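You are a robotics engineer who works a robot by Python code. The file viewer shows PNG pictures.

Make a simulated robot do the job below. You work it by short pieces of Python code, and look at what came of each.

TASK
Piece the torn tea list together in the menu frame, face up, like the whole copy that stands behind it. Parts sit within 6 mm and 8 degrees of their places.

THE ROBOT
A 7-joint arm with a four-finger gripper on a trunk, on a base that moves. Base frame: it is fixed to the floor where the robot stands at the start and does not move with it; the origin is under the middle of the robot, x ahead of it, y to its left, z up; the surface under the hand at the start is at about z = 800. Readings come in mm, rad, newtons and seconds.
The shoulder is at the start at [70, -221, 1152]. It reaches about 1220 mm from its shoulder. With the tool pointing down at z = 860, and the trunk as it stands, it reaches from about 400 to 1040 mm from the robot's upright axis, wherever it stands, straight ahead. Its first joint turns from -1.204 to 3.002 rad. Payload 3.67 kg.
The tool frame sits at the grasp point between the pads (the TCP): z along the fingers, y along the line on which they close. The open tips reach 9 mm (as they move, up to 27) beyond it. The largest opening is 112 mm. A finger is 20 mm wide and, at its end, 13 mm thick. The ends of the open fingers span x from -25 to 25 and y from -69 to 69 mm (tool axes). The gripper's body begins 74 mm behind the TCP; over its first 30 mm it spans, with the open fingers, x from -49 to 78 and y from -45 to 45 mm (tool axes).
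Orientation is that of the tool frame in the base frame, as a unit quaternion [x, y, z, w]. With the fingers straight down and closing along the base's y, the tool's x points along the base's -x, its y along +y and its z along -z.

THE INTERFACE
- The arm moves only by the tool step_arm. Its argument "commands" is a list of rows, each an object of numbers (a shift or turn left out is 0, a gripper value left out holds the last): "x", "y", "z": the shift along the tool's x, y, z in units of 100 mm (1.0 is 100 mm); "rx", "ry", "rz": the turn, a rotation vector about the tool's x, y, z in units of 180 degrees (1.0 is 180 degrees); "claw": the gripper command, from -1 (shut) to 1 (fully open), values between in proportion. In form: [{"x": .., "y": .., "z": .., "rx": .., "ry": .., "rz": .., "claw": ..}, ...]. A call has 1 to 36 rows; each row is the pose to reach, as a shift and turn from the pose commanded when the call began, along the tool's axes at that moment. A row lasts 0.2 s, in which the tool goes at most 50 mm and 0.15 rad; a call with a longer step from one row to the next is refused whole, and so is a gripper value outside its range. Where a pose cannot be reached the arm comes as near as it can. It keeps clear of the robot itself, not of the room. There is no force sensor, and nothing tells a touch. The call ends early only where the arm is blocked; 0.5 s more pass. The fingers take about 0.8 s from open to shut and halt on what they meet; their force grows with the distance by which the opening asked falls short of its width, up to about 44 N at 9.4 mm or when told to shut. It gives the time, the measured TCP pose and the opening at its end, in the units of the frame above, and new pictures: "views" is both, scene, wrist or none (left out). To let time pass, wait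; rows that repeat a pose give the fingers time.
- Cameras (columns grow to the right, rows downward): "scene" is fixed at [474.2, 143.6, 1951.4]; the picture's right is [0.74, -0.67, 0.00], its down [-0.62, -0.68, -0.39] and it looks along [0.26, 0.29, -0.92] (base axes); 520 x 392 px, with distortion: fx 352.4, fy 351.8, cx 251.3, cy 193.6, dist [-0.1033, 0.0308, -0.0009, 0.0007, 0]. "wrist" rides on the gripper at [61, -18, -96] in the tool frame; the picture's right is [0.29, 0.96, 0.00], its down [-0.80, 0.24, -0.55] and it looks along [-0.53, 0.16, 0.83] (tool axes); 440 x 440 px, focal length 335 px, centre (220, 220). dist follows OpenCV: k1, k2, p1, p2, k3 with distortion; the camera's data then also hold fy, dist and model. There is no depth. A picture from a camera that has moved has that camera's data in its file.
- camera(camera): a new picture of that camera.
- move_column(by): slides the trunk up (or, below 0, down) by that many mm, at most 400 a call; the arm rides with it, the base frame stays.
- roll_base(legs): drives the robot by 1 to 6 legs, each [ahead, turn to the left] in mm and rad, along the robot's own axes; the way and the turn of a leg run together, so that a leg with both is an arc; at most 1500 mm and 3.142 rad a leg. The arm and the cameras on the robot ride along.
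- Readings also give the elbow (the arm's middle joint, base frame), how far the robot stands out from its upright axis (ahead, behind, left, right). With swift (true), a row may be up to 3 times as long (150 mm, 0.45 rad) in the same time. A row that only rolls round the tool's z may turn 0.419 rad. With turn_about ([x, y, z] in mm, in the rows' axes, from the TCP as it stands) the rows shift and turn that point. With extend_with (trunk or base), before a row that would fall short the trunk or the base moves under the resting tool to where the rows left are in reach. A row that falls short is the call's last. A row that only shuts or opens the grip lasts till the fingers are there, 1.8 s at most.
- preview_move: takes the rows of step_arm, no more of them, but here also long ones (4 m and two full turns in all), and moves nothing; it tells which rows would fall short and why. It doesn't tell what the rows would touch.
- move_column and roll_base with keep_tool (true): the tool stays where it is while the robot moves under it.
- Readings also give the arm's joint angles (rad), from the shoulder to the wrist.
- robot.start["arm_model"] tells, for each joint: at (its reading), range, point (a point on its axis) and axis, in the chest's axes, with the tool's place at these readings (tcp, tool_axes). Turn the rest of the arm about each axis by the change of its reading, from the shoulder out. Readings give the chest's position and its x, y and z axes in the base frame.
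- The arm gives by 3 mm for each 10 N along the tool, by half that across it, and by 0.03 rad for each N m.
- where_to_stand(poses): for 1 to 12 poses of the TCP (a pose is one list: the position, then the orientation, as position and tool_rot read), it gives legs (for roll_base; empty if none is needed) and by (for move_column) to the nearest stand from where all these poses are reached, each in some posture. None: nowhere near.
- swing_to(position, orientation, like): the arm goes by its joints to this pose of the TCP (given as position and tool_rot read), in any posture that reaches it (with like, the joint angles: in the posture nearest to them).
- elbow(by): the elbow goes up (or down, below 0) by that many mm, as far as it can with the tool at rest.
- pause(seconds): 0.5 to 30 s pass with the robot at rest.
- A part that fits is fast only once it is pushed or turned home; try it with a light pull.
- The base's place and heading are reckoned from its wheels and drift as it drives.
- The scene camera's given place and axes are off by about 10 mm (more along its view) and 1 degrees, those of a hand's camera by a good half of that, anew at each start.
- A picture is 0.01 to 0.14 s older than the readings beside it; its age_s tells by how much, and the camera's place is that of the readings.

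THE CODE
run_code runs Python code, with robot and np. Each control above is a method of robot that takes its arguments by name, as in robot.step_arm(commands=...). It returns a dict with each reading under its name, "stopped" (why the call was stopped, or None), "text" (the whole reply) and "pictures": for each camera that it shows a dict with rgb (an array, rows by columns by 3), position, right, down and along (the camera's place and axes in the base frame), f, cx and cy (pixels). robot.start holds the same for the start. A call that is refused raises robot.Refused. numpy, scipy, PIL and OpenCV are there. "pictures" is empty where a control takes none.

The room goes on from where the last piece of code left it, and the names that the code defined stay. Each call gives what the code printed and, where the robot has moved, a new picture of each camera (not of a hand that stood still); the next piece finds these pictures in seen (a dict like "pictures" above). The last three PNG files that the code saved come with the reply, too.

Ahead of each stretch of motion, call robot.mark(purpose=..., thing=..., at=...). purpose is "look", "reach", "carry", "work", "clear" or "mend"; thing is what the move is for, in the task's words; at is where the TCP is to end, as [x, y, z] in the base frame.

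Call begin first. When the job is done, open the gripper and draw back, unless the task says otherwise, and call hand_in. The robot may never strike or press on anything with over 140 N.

Request:
begin()

```text
The code runs in /workdir/runs/start0.
time: 0.0
position: [616.6, -157.8, 1123.6]
tool_rot: [-0.001, 1.0, 0.0, 0.0]
width: 112.1
joint angles: [2.854, 0.106, 0.209, 2.051, -0.215, -0.84, 0.316]
elbow: [251.9, -266.2, 1638.8]
trunk travel left (down, up): [-600.0, 240.0]
robot x, y, heading: [-0.3, -3.4, -0.004]
stands out: [681.0, 280.0, 300.0, 339.0]
chest position: [0.8, -0.0, 1151.3]
chest axes: [[1.0, 0.0, -0.0001], [0.0, 1.0, 0.0003], [0.0001, -0.0003, 1.0]]
at 0 s; pictures: scene, wrist
```

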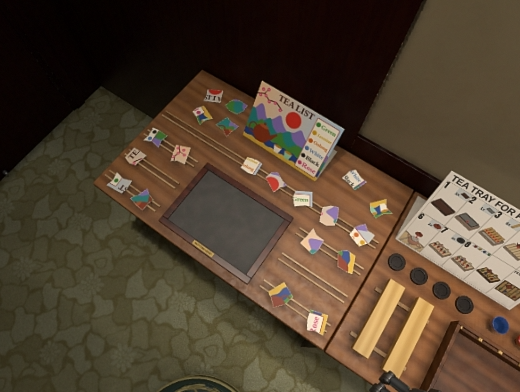

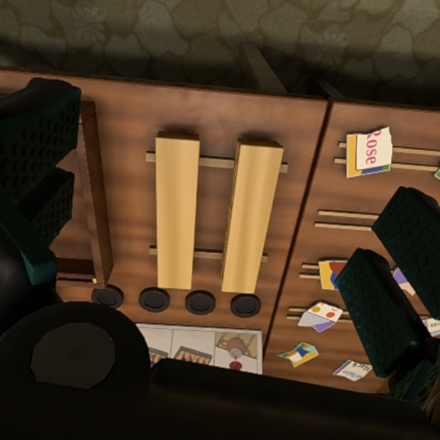

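```python
import numpy as np, cv2
from PIL import Image
s=robot.start
print(s.keys())
for k,v in s.items():
    if k not in('pictures',): print(k, v)
for k,p in s['pictures'].items():
    print(k,{a:b for a,b in p.items() if a!='rgb'})
im=s['pictures']['scene']['rgb']
Image.fromarray(im[50:350,80:430]).resize((1400,1200),Image.LANCZOS).save('a.png')
Image.fromarray(s['pictures']['wrist']['rgb']).resize((1100,1100),Image.LANCZOS).save('b.png')
```

```text
dict_keys(['stopped', 'text', 'time', 'position', 'tool_rot', 'width', 'joint angles', 'elbow', 'trunk travel left (down, up)', 'robot x, y, heading', 'stands out', 'chest position', 'chest axes', 'pictures', 'arm_model'])
stopped None
text time: 0.0
position: [616.6, -157.8, 1123.6]
tool_rot: [-0.001, 1.0, 0.0, 0.0]
width: 112.1
joint angles: [2.854, 0.106, 0.209, 2.051, -0.215, -0.84, 0.316]
elbow: [251.9, -266.2, 1638.8]
trunk travel left (down, up): [-600.0, 240.0]
robot x, y, heading: [-0.3, -3.4, -0.004]
stands out: [681.0, 280.0, 300.0, 339.0]
chest position: [0.8, -0.0, 1151.3]
chest axes: [[1.0, 0.0, -0.0001], [0.0, 1.0, 0.0003], [0.0001, -0.0003, 1.0]]
time 0.0
position [616.6, -157.8, 1123.6]
tool_rot [-0.001, 1.0, 0.0, 0.0]
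width 112.1
joint angles [2.854, 0.106, 0.209, 2.051, -0.215, -0.84, 0.316]
elbow [251.9, -266.2, 1638.8]
trunk travel left (down, up) [-600.0, 240.0]
robot x, y, heading [-0.3, -3.4, -0.004]
stands out [681.0, 280.0, 300.0, 339.0]
chest position [0.8, -0.0, 1151.3]
chest axes [[1.0, 0.0, -0.0001], [0.0, 1.0, 0.0003], [0.0001, -0.0003, 1.0]]
arm_model {'at': [2.85431, 0.10629, 0.20926, 2.05076, -0.21433, -0.83985, 0.31678], 'range': [[-1.15192, 2.96706], [-0.40143, 2.56563], [-2.56563, 2.56563], [0.03491, 2.51327], [-2.86234, 2.86234], [-2.00713, 2.00713], [-3.00197, 3.00197]], 'point': [[69.8, -135.9, 0.1], [69.8, -221.2, 0.2], [113.8, -237.7, 148.9], [250.8, -268.6, 486.7], [384.6, -232.9, 410.8], [615.5, -157.2, 192.9], [615.6, -157.2, 137.9]], 'axis': [[0.0, -1.0, 0.0003], [0.9591, -0.0001, -0.2832], [0.2816, -0.1058, 0.9537], [-0.1699, 0.9727, 0.1581], [0.7076, 0.2321, -0.6674], [0.3119, -0.9501, 0.0003], [0.0003, -0.0002, -1.0]], 'slides': [False, False, False, False, False, False, False], 'tcp': [615.6, -157.2, -28.6], 'tool_axes': [[-1.0, -0.0005, -0.0003], [-0.0005, 1.0, -0.0002], [0.0003, -0.0002, -1.0]]}
scene {'position': array([ 474.2,  143.6, 1951.4]), 'right': array([ 0.7399, -0.6727,  0.    ]), 'down': array([-0.6188, -0.6807, -0.3921]), 'along': array([ 0.2638,  0.2901, -0.9199]), 'f': 352.4, 'cx': 251.3, 'cy': 193.6, 'fy': 351.8, 'dist': array([-0.1033,  0.0308, -0.0009,  0.0007,  0.    ]), 'model': 'radial', 'age_s': 0.098}
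wrist {'position': array([ 553.5, -177. , 1221. ]), 'right': array([-2.877e-01,  9.578e-01,  4.000e-04]), 'down': array([0.7962, 0.2388, 0.5559]), 'along': array([ 0.5324,  0.1603, -0.8312]), 'f': 335.2, 'cx': 220.0, 'cy': 220.0, 'age_s': 0.109}
at 0 s; pictures: a.png, b.png
```

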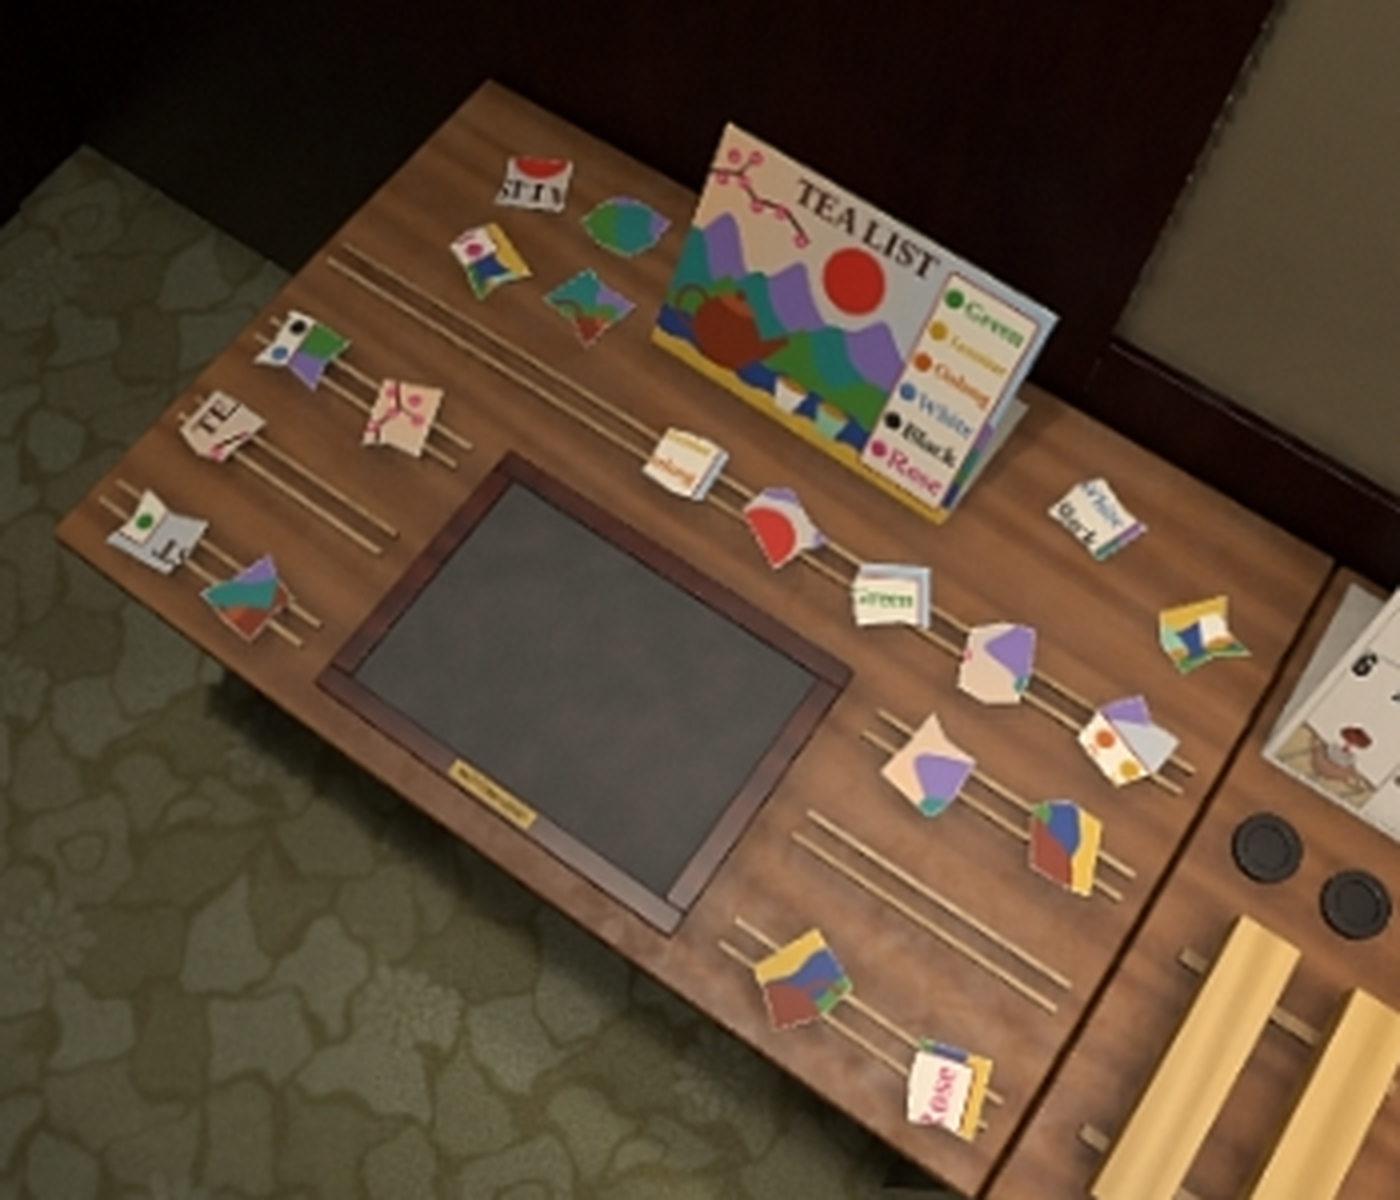

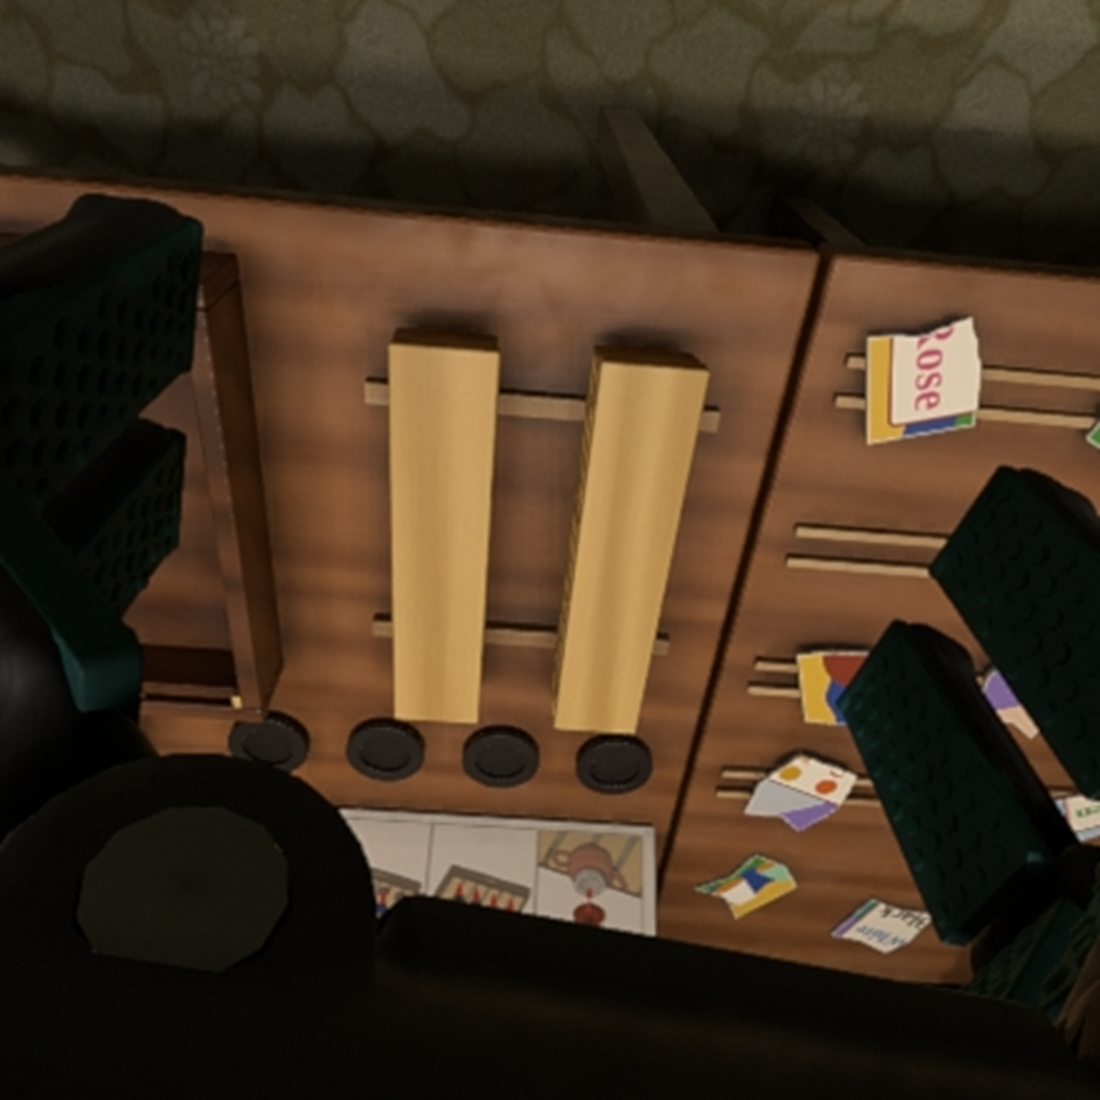

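```python
def project(cam,P):
    P=np.asarray(P,float); d=P-cam['position']
    x=d@cam['right']; y=d@cam['down']; z=d@cam['along']
    x=x/z;y=y/z
    if 'dist' in cam and cam['dist'] is not None:
        k1,k2,p1,p2,k3=cam['dist']; r2=x*x+y*y; f=1+k1*r2+k2*r2*r2+k3*r2**3
        x,y=x*f+2*p1*x*y+p2*(r2+2*x*x), y*f+p1*(r2+2*y*y)+2*p2*x*y
    return np.stack([cam['f']*x+cam['cx'],cam.get('fy',cam['f'])*y+cam['cy']],-1)
def ray(cam,uv):
    uv=np.asarray(uv,float)
    x=(uv[...,0]-cam['cx'])/cam['f']; y=(uv[...,1]-cam['cy'])/cam.get('fy',cam['f'])
    if 'dist' in cam and cam['dist'] is not None:
        k1,k2,p1,p2,k3=cam['dist']; x0,y0=x.copy(),y.copy()
        for i in range(20):
            r2=x*x+y*y; f=1+k1*r2+k2*r2*r2+k3*r2**3
            x,y=(x0-2*p1*x*y-p2*(r2+2*x*x))/f,(y0-p1*(r2+2*y*y)-2*p2*x*y)/f
    return x[...,None]*cam['right']+y[...,None]*cam['down']+cam['along']
def back(cam,uv,z):
    r=ray(cam,uv); t=(z-cam['position'][2])/r[...,2]
    return cam['position']+r*t[...,None]
def ortho(cam,img,x0,x1,y0,y1,z,s):
    # picture: up=+x, left=+y ; s px per mm
    xs=x1-(np.arange(int((x1-x0)*s))+.5)/s; ys=y1-(np.arange(int((y1-y0)*s))+.5)/s
    X,Y=np.meshgrid(xs,ys,indexing='ij')
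    P=np.stack([X,Y,np.full_like(X,z)],-1)
    uv=project(cam,P).astype(np.float32)
    bad=((P-cam['position'])@cam['along'])<=1
    uv[bad]=-100
    return cv2.remap(img,uv[...,0],uv[...,1],cv2.INTER_CUBIC)
def grid(o,x1,y1,s,step=50,col=(0,255,255)):
    o=np.ascontiguousarray(np.clip(o,0,255).astype(np.uint8)); H,W=o.shape[:2]
    for x in np.arange(np.floor(x1/step)*step,x1-H/s,-step):
        r=int((x1-x)*s); cv2.line(o,(0,r),(12,r),col,1); cv2.putText(o,str(int(x)),(14,r+4),0,.4,col,1)
    for y in np.arange(np.floor(y1/step)*step,y1-W/s,-step):
        c=int((y1-y)*s); cv2.line(o,(c,0),(c,12),col,1); cv2.putText(o,str(int(y)),(c-12,24),0,.4,col,1)
    return o
ims=[]
for i in range(12):
    r=robot.camera(camera='scene'); ims.append(r['pictures']['scene']['rgb'].astype(np.float32))
SC=r['pictures']['scene']; print(r['text'])
print(np.std(ims,0).mean())
sc0=np.mean(ims,0)
o=ortho(SC,sc0,450,1200,0,1200,800,1.4)
Image.fromarray(grid(o,1200,1200,1.4)).save('a.png')
```

```text
taken
0.730779
at 0 s; pictures: a.png
```

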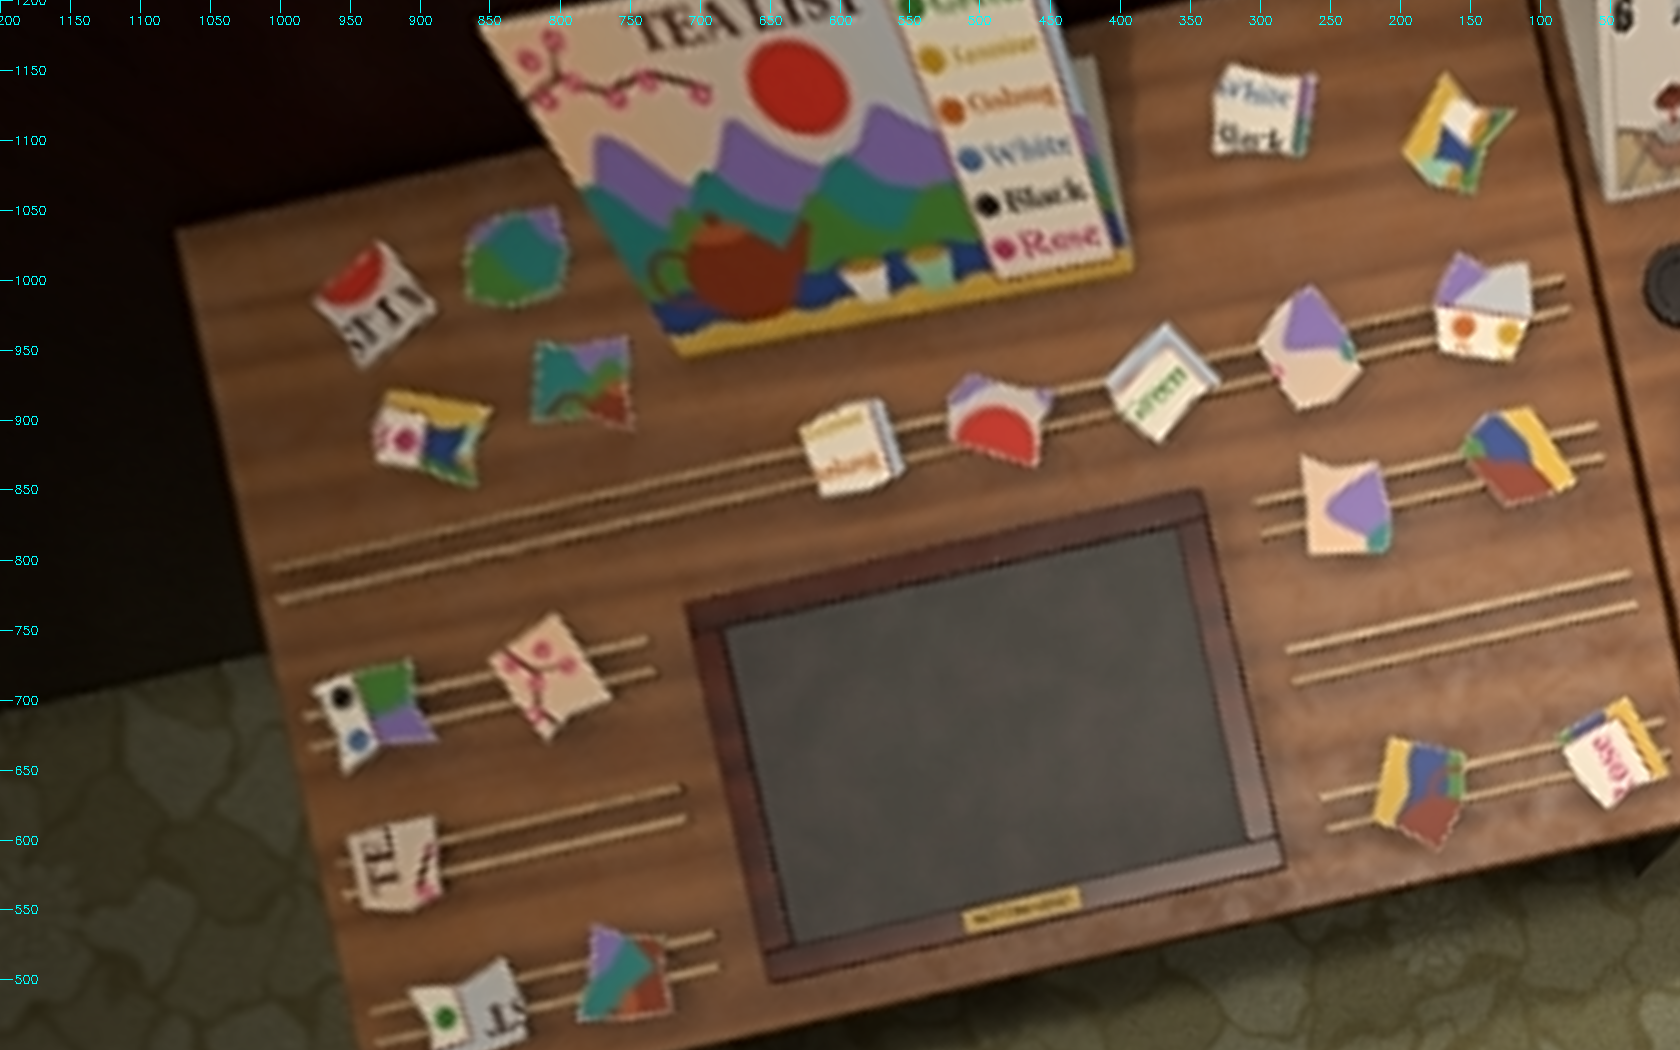

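```python
def opx(c,r): return np.array([1200-r/1.4,1200-c/1.4])
fc=np.array([opx(724,630),opx(1177,528),opx(1248,842),opx(792,946)])
print(fc, fc.mean(0), [np.linalg.norm(fc[i]-fc[(i+1)%4]) for i in range(4)])
e=fc[1]-fc[0]+fc[2]-fc[3]; e/=np.linalg.norm(e); print(np.degrees(np.arctan2(e[0],-e[1])))
def plane_img(cam,img,O,eu,ev,u0,u1,v0,v1,s,interp=cv2.INTER_CUBIC):
    us=u0+(np.arange(int(round((u1-u0)*s)))+.5)/s; vs=v1-(np.arange(int(round((v1-v0)*s)))+.5)/s
    U,V=np.meshgrid(us,vs)
    P=np.asarray(O,float)+U[...,None]*np.asarray(eu)+V[...,None]*np.asarray(ev)
    uv=project(cam,P).astype(np.float32)
    uv[((P-cam['position'])@cam['along'])<=1]=-100
    return cv2.remap(img,uv[...,0],uv[...,1],interp)
def ticks(o,u0,v1,s,step=50,col=(0,255,255),full=False):
    o=np.ascontiguousarray(np.clip(o,0,255).astype(np.uint8)); H,W=o.shape[:2]
    for v in np.arange(np.floor(v1/step)*step,v1-H/s,-step):
        r=int((v1-v)*s); cv2.line(o,(0,r),(W if full else 12,r),col,1); cv2.putText(o,str(int(v)),(14,r+4),0,.4,col,1)
    for u in np.arange(np.ceil(u0/step)*step,u0+W/s,step):
        c=int((u-u0)*s); cv2.line(o,(c,0),(c,H if full else 12),col,1); cv2.putText(o,str(int(u)),(c-12,24),0,.4,col,1)
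    return o
EU0=np.array([e[0],e[1],0]); EV0=np.array([-e[1],e[0],0]); O0=np.array([*fc.mean(0),800.])
o=plane_img(SC,sc0,O0,EU0,EV0,-560,560,-220,520,1.5)
Image.fromarray(ticks(o,-560,520,1.5)).save('a.png')
# copy corners in scene px
cc=np.array([[729,123],[1057,315],[942,523],[652,338]])/4+[80,50]-0.5
bl=back(SC,cc[3],801); br=back(SC,cc[2],801); print(bl,br,np.linalg.norm(bl-br))
from scipy.optimize import least_squares
def f(p):
    up=p[0]*(np.cos(p[1])*np.array([0,0,1.])+np.sin(p[1])*EV0)
    return np.r_[project(SC,bl+up)-cc[0],project(SC,br+up)-cc[1]]
rr=least_squares(f,[230,.3]); print(rr.x,rr.fun)
upv=np.cos(rr.x[1])*np.array([0,0,1.])+np.sin(rr.x[1])*EV0
o=plane_img(SC,sc0,bl,(br-bl)/np.linalg.norm(br-bl),upv,-10,340,-10,240,3)
Image.fromarray(ticks(o,-10,240,3)).save('b.png')
w=robot.start['pictures']['wrist']['rgb']
Image.fromarray(w[110:400,270:440]).resize((170*5,290*5),Image.LANCZOS).save('c.png')
print((bl-O0)@EU0,(bl-O0)@EV0,(br-O0)@EU0,(br-O0)@EV0)
```

```text
[[750.         682.85714286]
 [822.85714286 359.28571429]
 [598.57142857 308.57142857]
 [524.28571429 634.28571429]] [673.92857143 496.25      ] [np.float64(331.672477985529), np.float64(229.9478645436032), np.float64(334.07807959413634), np.float64(230.88118686670774)]
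12.768844482693225
[946.55199916 713.31110502 801.        ] [1009.99305613  390.23751546  801.        ] 329.24354509333824
[223.91125057   0.57891032] [ 0.03698351  0.13643031 -0.2284828  -0.24911849]
-151.4383721949921 313.85582054427175 177.66713330805968 304.3228129805583
at 0 s; pictures: a.png, b.png, c.png
```

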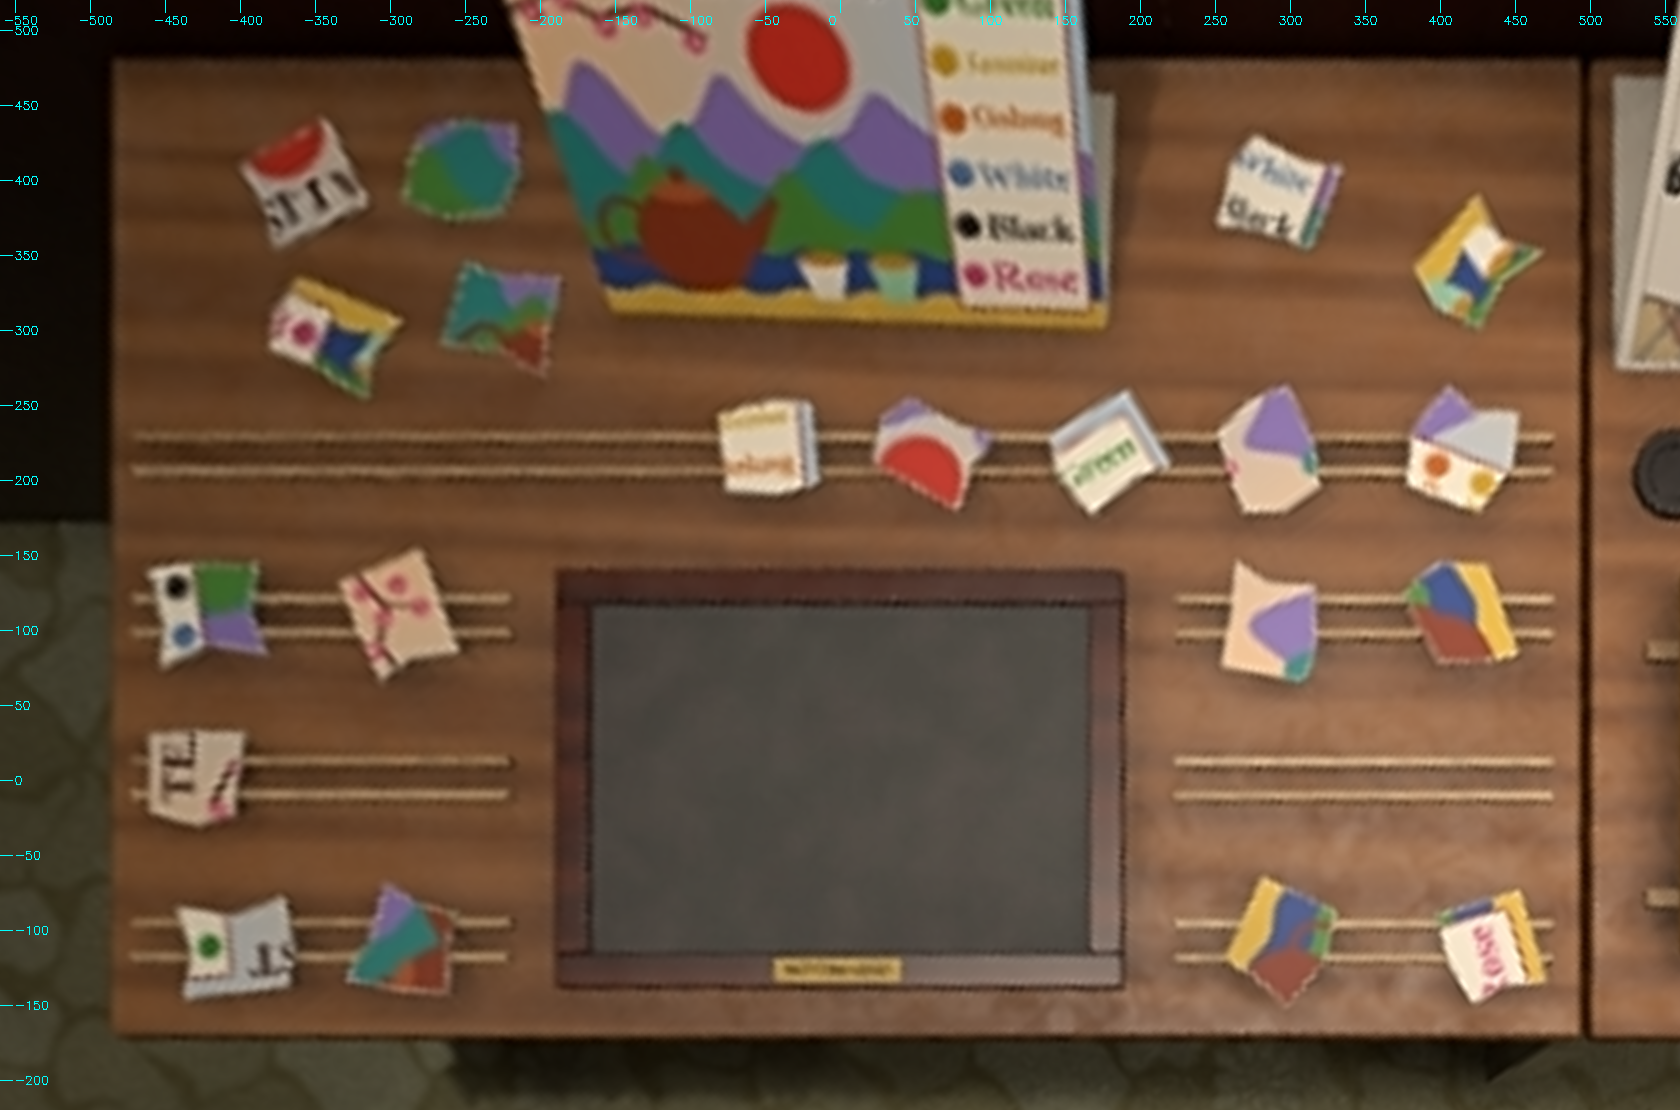

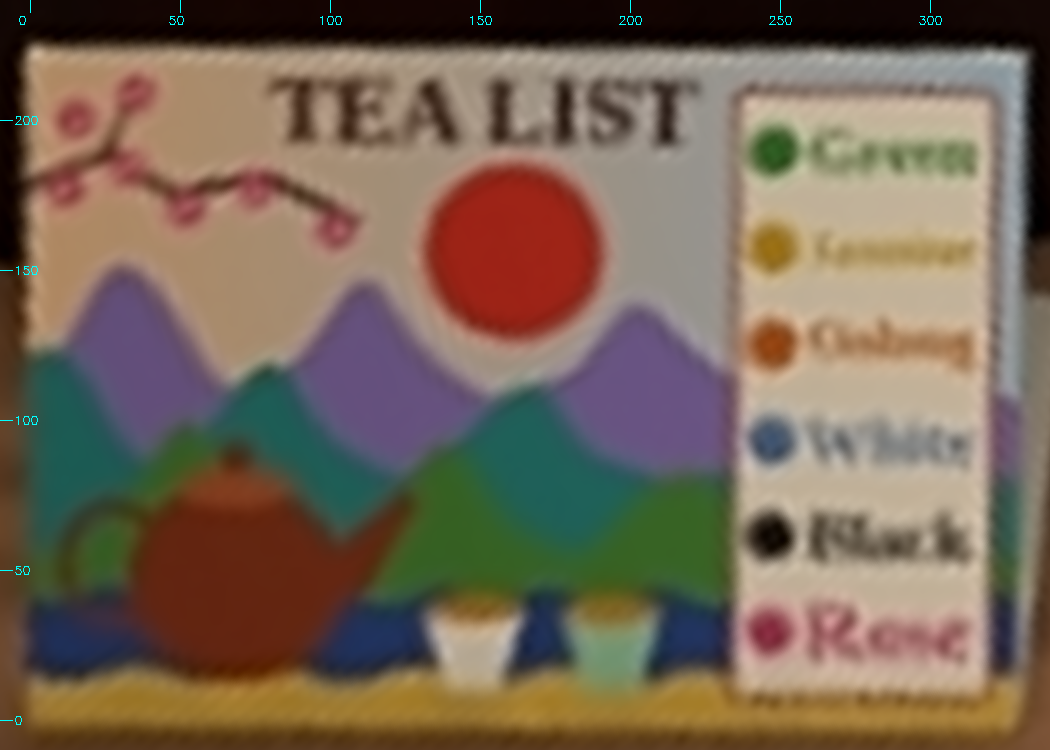

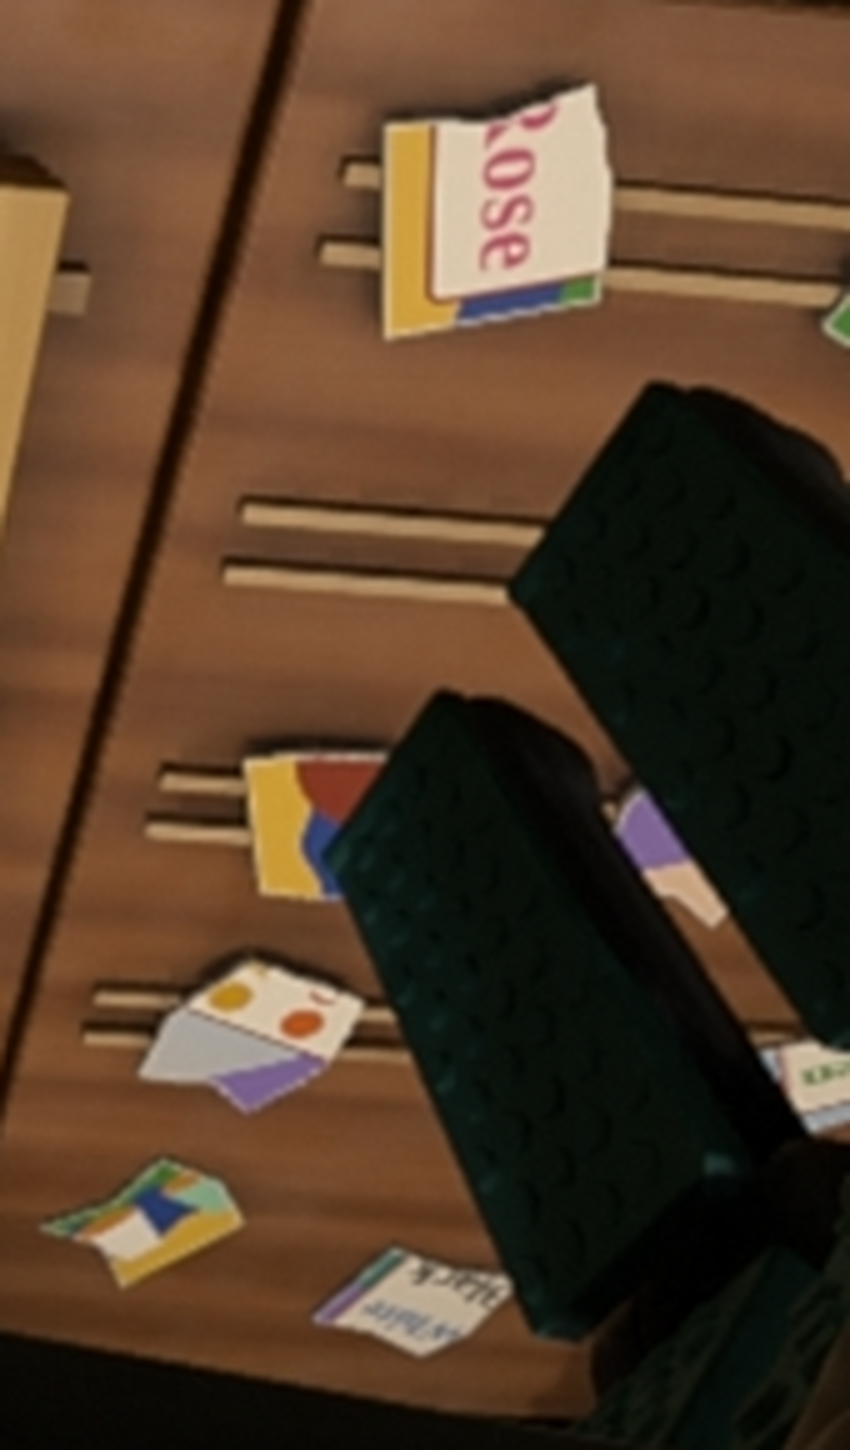

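```python
from scipy.spatial.transform import Rotation as Rot
names={ (0,0):('blossom',-294,110),(0,1):('TE',-430,2),(0,2):('A LIS',-357,398),(0,3):('ST',-400,-112),(0,4):('Green',180,217),
 (1,0):('mountain 1',285,103),(1,1):('mountain 2',287,218),(1,2):('sun',60,217),(1,3):('yellow/orange dots',415,220),(1,4):('Jasmine Oolong',-47,221),
 (2,0):('teapot handle',-222,310),(2,1):('teapot lid',-288,-112),(2,2):('teal hills',-252,407),(2,3):('blue/black dots',-422,113),(2,4):('White Black',293,392),
 (3,0):('teapot foot left',293,-105),(3,1):('teapot foot right',415,112),(3,2):('cups',423,345),(3,3):('rose dot',-338,298),(3,4):('Rose',436,-112)}
def Rdown(a):
    # a: yaw; a=0 -> tool x along -x, y along +y
    return Rot.from_euler('z',a).as_matrix()@np.diag([-1.,1,-1])
th0=np.arctan2(EV0[1],EV0[0])
def test_stand(ub,vb,hd,pts,yaws=(0,)):
    B=O0+ub*EU0+vb*EV0; H=th0+hd
    Rz=Rot.from_euler('z',-H).as_matrix(); res=[]
    for (u,v,z) in pts:
        P=O0+u*EU0+v*EV0; q=Rz@(P-B); q[2]=z
        ok=''
        for y in yaws:
            r=robot.where_to_stand(poses=[list(map(float,q))+list(map(float,Rot.from_matrix(Rdown(np.radians(y)-hd)).as_quat()))])
            ok+='.' if (r.get('legs')==[] and not r.get('by')) else 'X'
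        res.append(ok)
    return res
r=robot.where_to_stand(poses=[[600,0,820,0,1,0,0]]); print(r)
pts=[(-357,398,820),(423,345,820),(-400,-112,820),(-288,-112,820),(-132,-87,820),(0,-87,820),(132,-87,820),(436,-112,820),(-132,-87,920)]
for st in [(-221,-520,0),(-150,-580,np.radians(25)),(-100,-630,np.radians(45))]:
    print(st,test_stand(*st,pts,yaws=(-90,0,90)))
```

```text
{'stopped': None, 'text': 'legs: []\nby: 0.0', 'legs': [], 'by': 0.0, 'pictures': {}}
(-221, -520, 0) ['XXX', 'XXX', '...', '.XX', '...', 'XXX', '...', '...', '...']
(-150, -580, np.float64(0.4363323129985824)) ['XXX', 'XXX', '...', '...', '...', 'XXX', 'XXX', '...', 'XXX']
(-100, -630, np.float64(0.7853981633974483)) ['XXX', 'XXX', '...', '...', '...', 'XXX', 'XXX', '...', 'XXX']
at 0 s; pictures: scene, wrist
```

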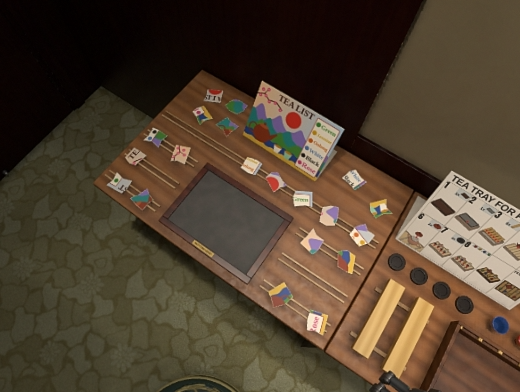

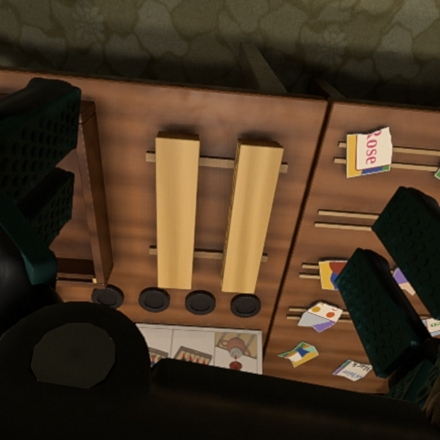

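```python
cur=robot.start
def pose_of(r): return np.array(r['position'],float), Rot.from_quat(r['tool_rot']).as_matrix()
def row(p0,R0,p,R,claw=None):
    d=R0.T@(np.asarray(p,float)-p0)/100; rv=Rot.from_matrix(R0.T@R).as_rotvec()/np.pi
    o=dict(x=float(d[0]),y=float(d[1]),z=float(d[2]),rx=float(rv[0]),ry=float(rv[1]),rz=float(rv[2]))
    if claw is not None: o['claw']=float(claw)
    return o
p0,R0=pose_of(cur)
for P in [(960,0,820),(433,-221,820),(900,-600,820)]:
    r=robot.preview_move(commands=[row(p0,R0,P,Rdown(0))]); print(P,r)
    r=robot.where_to_stand(poses=[list(P)+[0,1,0,0]]); print(r['text'])
```

```text
(960, 0, 820) {'stopped': None, 'text': 'every row is in reach', 'every row is in reach': '', 'pictures': {}}
legs: [[150.0, 0.0]]
by: 0.0
(433, -221, 820) {'stopped': None, 'text': 'every row is in reach', 'every row is in reach': '', 'pictures': {}}
legs: []
by: 100.0
(900, -600, 820) {'stopped': None, 'text': 'every row is in reach', 'every row is in reach': '', 'pictures': {}}
legs: [[150.0, 0.0]]
by: 0.0
at 0 s; pictures: scene, wrist
```

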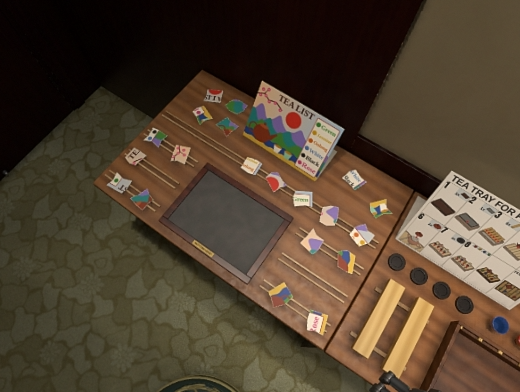

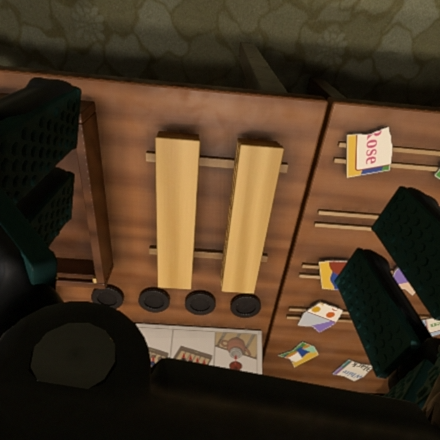

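```python
def test_stand2(ub,vb,hd,pts,yaws=(0,),verbose=False):
    B=O0+ub*EU0+vb*EV0; H=th0+hd
    Rz=Rot.from_euler('z',-H).as_matrix(); res=[]
    for (u,v,z) in pts:
        P=O0+u*EU0+v*EV0; q=Rz@(P-B); q[2]=z
        ok=''
        for y in yaws:
            r=robot.preview_move(commands=[row(p0,R0,q,Rdown(np.radians(y)-hd))])
            g=r['text'].startswith('every row')
            ok+='.' if g else 'X'
            if verbose and not g: print(q.round(),y,r['text'])
        res.append(ok)
    return res
pts=[(-357,398,820),(423,345,820),(-400,-112,820),(-288,-112,820),(-132,-87,820),(0,-87,820),(132,-87,820),(436,-112,820),(-132,-87,920),(0,-87,920)]
for st in [(-221,-520,0),(-200,-545,0),(-180,-560,np.radians(10))]:
    print(st,test_stand2(*st,pts,yaws=(-120,-60,0,60,120),verbose=True))
```

```text
[408. 179. 820.] -120 would fall short: row 1 (row 1: the arm would meet the robot's body; short by 104.0 mm and 0.436 rad; another posture of the arm reaches the last pose; with extend_with the robot looks for a place from which the rows are in reach)
[408.  67. 820.] -120 would fall short: row 1 (row 1: the arm would meet the robot's body; short by 66.0 mm and 0.314 rad; another posture of the arm reaches the last pose; with extend_with the robot looks for a place from which the rows are in reach)
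[ 433. -221.  920.] -120 would fall short: row 1 (row 1: joint 4 at its end (1 is at the shoulder); short by 28.0 mm and 0.209 rad; the last pose is in reach with the trunk moved by -150.0 mm; with extend_with the robot looks for a place from which the rows are in reach)
[ 433. -221.  920.] -60 would fall short: row 1 (row 1: joint 4 at its end (1 is at the shoulder); short by 30.0 mm and 0.105 rad; the last pose is in reach with the trunk moved by -150.0 mm; with extend_with the robot looks for a place from which the rows are in reach)
[ 433. -221.  920.] 0 would fall short: row 1 (row 1: joint 4 at its end (1 is at the shoulder); short by 33.0 mm and 0.0 rad; the last pose is in reach with the trunk moved by -150.0 mm; with extend_with the robot looks for a place from which the rows are in reach)
[ 433. -221.  920.] 60 would fall short: row 1 (row 1: joint 4 at its end (1 is at the shoulder); short by 30.0 mm and 0.105 rad; the last pose is in reach with the trunk moved by -150.0 mm; with extend_with the robot looks for a place from which the rows are in reach)
[ 433. -221.  920.] 120 would fall short: row 1 (row 1: joint 4 at its end (1 is at the shoulder); short by 28.0 mm and 0.209 rad; the last pose is in reach with the trunk moved by -150.0 mm; with extend_with the robot looks for a place from which the rows are in reach)
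(-221, -520, 0) ['.....', '.....', 'X....', 'X....', '.....', '.....', '.....', '.....', '.....', 'XXXXX']
[433. 200. 820.] -120 would fall short: row 1 (row 1: the arm would meet the robot's body; short by 108.0 mm and 0.454 rad; another posture of the arm reaches the last pose; with extend_with the robot looks for a place from which the rows are in reach)
[433.  88. 820.] -120 would fall short: row 1 (row 1: the arm would meet the robot's body; short by 60.0 mm and 0.297 rad; another posture of the arm reaches the last pose; with extend_with the robot looks for a place from which the rows are in reach)
(-200, -545, 0) ['.....', '.....', 'X....', 'X....', '.....', '.....', '.....', '.....', '.....', '.....']
[479. 139. 820.] -120 would fall short: row 1 (row 1: the arm would meet the robot's body; short by 73.0 mm and 0.367 rad; another posture of the arm reaches the last pose; with extend_with the robot looks for a place from which the rows are in reach)
[460.  29. 820.] -120 would fall short: row 1 (row 1: the arm would meet the robot's body; short by 40.0 mm and 0.227 rad; another posture of the arm reaches the last pose; with extend_with the robot looks for a place from which the rows are in reach)
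[ 435. -259.  920.] -120 would fall short: row 1 (row 1: joint 4 at its end (1 is at the shoulder); short by 23.0 mm and 0.175 rad; the last pose is in reach with the trunk moved by 100.0 mm; with extend_with the robot looks for a place from which the rows are in reach)
[ 435. -259.  920.] -60 would fall short: row 1 (row 1: joint 4 at its end (1 is at the shoulder); short by 23.0 mm and 0.087 rad; the last pose is in reach with the trunk moved by 100.0 mm; with extend_with the robot looks for a place from which the rows are in reach)
[ 435. -259.  920.] 0 would fall short: row 1 (row 1: joint 4 at its end (1 is at the shoulder); short by 31.0 mm and 0.017 rad; the last pose is in reach with the trunk moved by 100.0 mm; with extend_with the robot looks for a place from which the rows are in reach)
[ 435. -259.  920.] 60 would fall short: row 1 (row 1: joint 4 at its end (1 is at the shoulder); short by 31.0 mm and 0.087 rad; the last pose is in reach with the trunk moved by 100.0 mm; with extend_with the robot looks for a place from which the rows are in reach)
[ 435. -259.  920.] 120 would fall short: row 1 (row 1: joint 4 at its end (1 is at the shoulder); short by 24.0 mm and 0.14 rad; the last pose is in reach with the trunk moved by 100.0 mm; with extend_with the robot looks for a place from which the rows are in reach)
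(-180, -560, np.float64(0.17453292519943295)) ['.....', '.....', 'X....', 'X....', '.....', '.....', '.....', '.....', '.....', 'XXXXX']
at 0 s; pictures: scene, wrist
```

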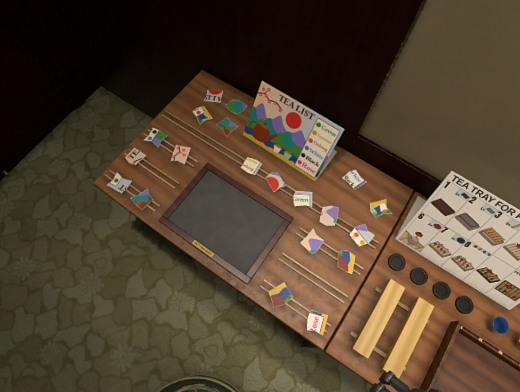

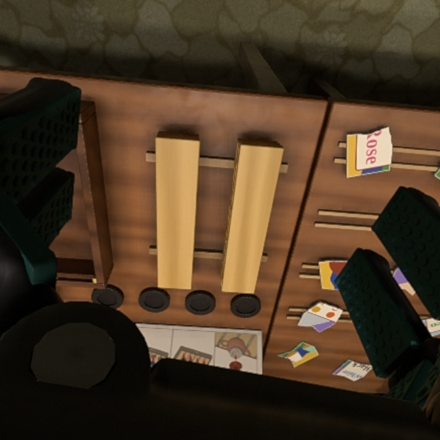

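```python
B=O0-215*EU0-552*EV0
bx,by,bh=robot.start['robot x, y, heading']
a=np.arctan2(B[1]-by,B[0]-bx); d=np.hypot(B[1]-by,B[0]-bx)
legs=[[0,float(a-bh)],[float(d),0],[0,float(th0-a)]]
print(B,legs)
tcp=B+Rot.from_euler('z',th0).apply([616.6,-157.8,0]); tcp[2]=1123.6
robot.mark(purpose='reach',thing='the scraps of the torn tea list',at=[float(x) for x in tcp])
r=robot.roll_base(legs=legs); print(r['text']); cur=r
```

```text
[ 88.06079219 583.93092862 800.        ] [[0, 1.4254715483880203], [593.9404425656597, 0], [0, -1.1986131704899115]]
time: 9.8
position: [770.2, 534.5, 1124.3]
tool_rot: [-0.089, 0.996, 0.0, 0.0]
width: 112.1
joint angles: [2.855, 0.106, 0.209, 2.051, -0.213, -0.841, 0.316]
elbow: [431.9, 362.3, 1637.4]
trunk travel left (down, up): [-600.0, 240.0]
robot x, y, heading: [134.5, 580.6, 0.179]
stands out: [682.0, 280.0, 300.0, 339.0]
chest position: [136.4, 580.1, 1152.0]
chest axes: [[0.9844, 0.1762, -0.0002], [-0.1762, 0.9844, 0.0001], [0.0002, 0.0, 1.0]]
at 10 s; pictures: scene, wrist
```

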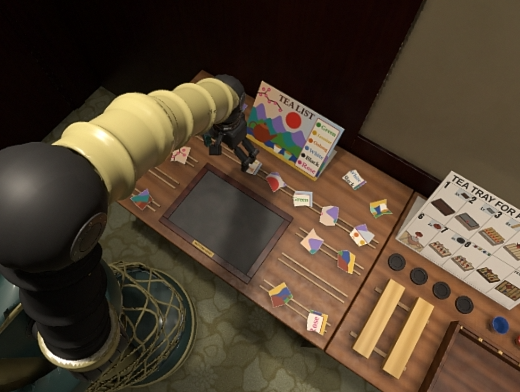

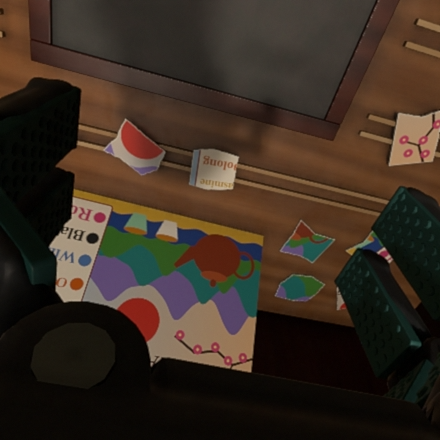

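```python
LOG=[]
def snap(tag,n=4,r=None):
    ims=[]
    for i in range(n):
        q=robot.camera(camera='wrist'); c=q['pictures']['wrist']; ims.append(c['rgb'].astype(np.float32))
    c=dict(c); c['img']=np.mean(ims,0); c['tag']=tag
    c['tcp'],c['R']=pose_of(cur); c['width']=cur['width']; c['q']=cur['joint angles']
    LOG.append(c); return c
c=snap('stand')
print({k:v for k,v in c.items() if k not in('rgb','img')})
print(c['R'].T@(c['position']-c['tcp']), c['R'].T@c['right'],c['R'].T@c['down'],c['R'].T@c['along'])
o=plane_img(c,c['img'],O0,EU0,EV0,-450,250,-50,520,2)
Image.fromarray(ticks(o*1.4,-450,520,2)).save('a.png')
Image.fromarray(np.clip(255*(c['img']/255)**.6,0,255).astype(np.uint8)).resize((1320,1320),Image.LANCZOS).save('b.png')
p0,R0=pose_of(cur)
def T(u,v,z): 
    P=O0+u*EU0+v*EV0; P[2]=z; return P
for pt in pts+[(0,-87,880),(70,-87,880),(-288,-112,900)]:
    ok=''
    for y in (-90,-45,0,45,90):
        r=robot.preview_move(commands=[row(p0,R0,T(*pt),Rdown(th0+np.radians(y)))]); ok+='.' if r['text'].startswith('every') else 'X'
    print(pt,ok)
```

```text
{'position': array([ 711. ,  503.2, 1221.5]), 'right': array([-0.4524,  0.8917,  0.0011]), 'down': array([0.7422, 0.3759, 0.555 ]), 'along': array([ 0.4945,  0.2519, -0.8318]), 'f': 335.2, 'cx': 220.0, 'cy': 220.0, 'age_s': 0.111, 'tag': 'stand', 'tcp': array([ 770.2,  534.5, 1124.3]), 'R': array([[-0.984157  , -0.17729917,  0.        ],
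       [-0.17729917,  0.984157  ,  0.        ],
       [-0.        ,  0.        , -1.        ]]), 'width': 112.1, 'q': [2.855, 0.106, 0.209, 2.051, -0.213, -0.841, 0.316]}
[ 63.81155853 -20.3080033  -97.2       ] [ 0.28713496  0.95778294 -0.0011    ] [-0.79708808  0.23835317 -0.555     ] [-0.5313273   0.16023471  0.8318    ]
(-357, 398, 820) .....
(423, 345, 820) .....
(-400, -112, 820) X....
(-288, -112, 820) X....
(-132, -87, 820) X....
(0, -87, 820) XXXXX
(132, -87, 820) .....
(436, -112, 820) .....
(-132, -87, 920) .....
(0, -87, 920) XXXXX
(0, -87, 880) XXXXX
(70, -87, 880) XXXXX
(-288, -112, 900) X....
at 10 s; pictures: scene, wrist, a.png, b.png
```

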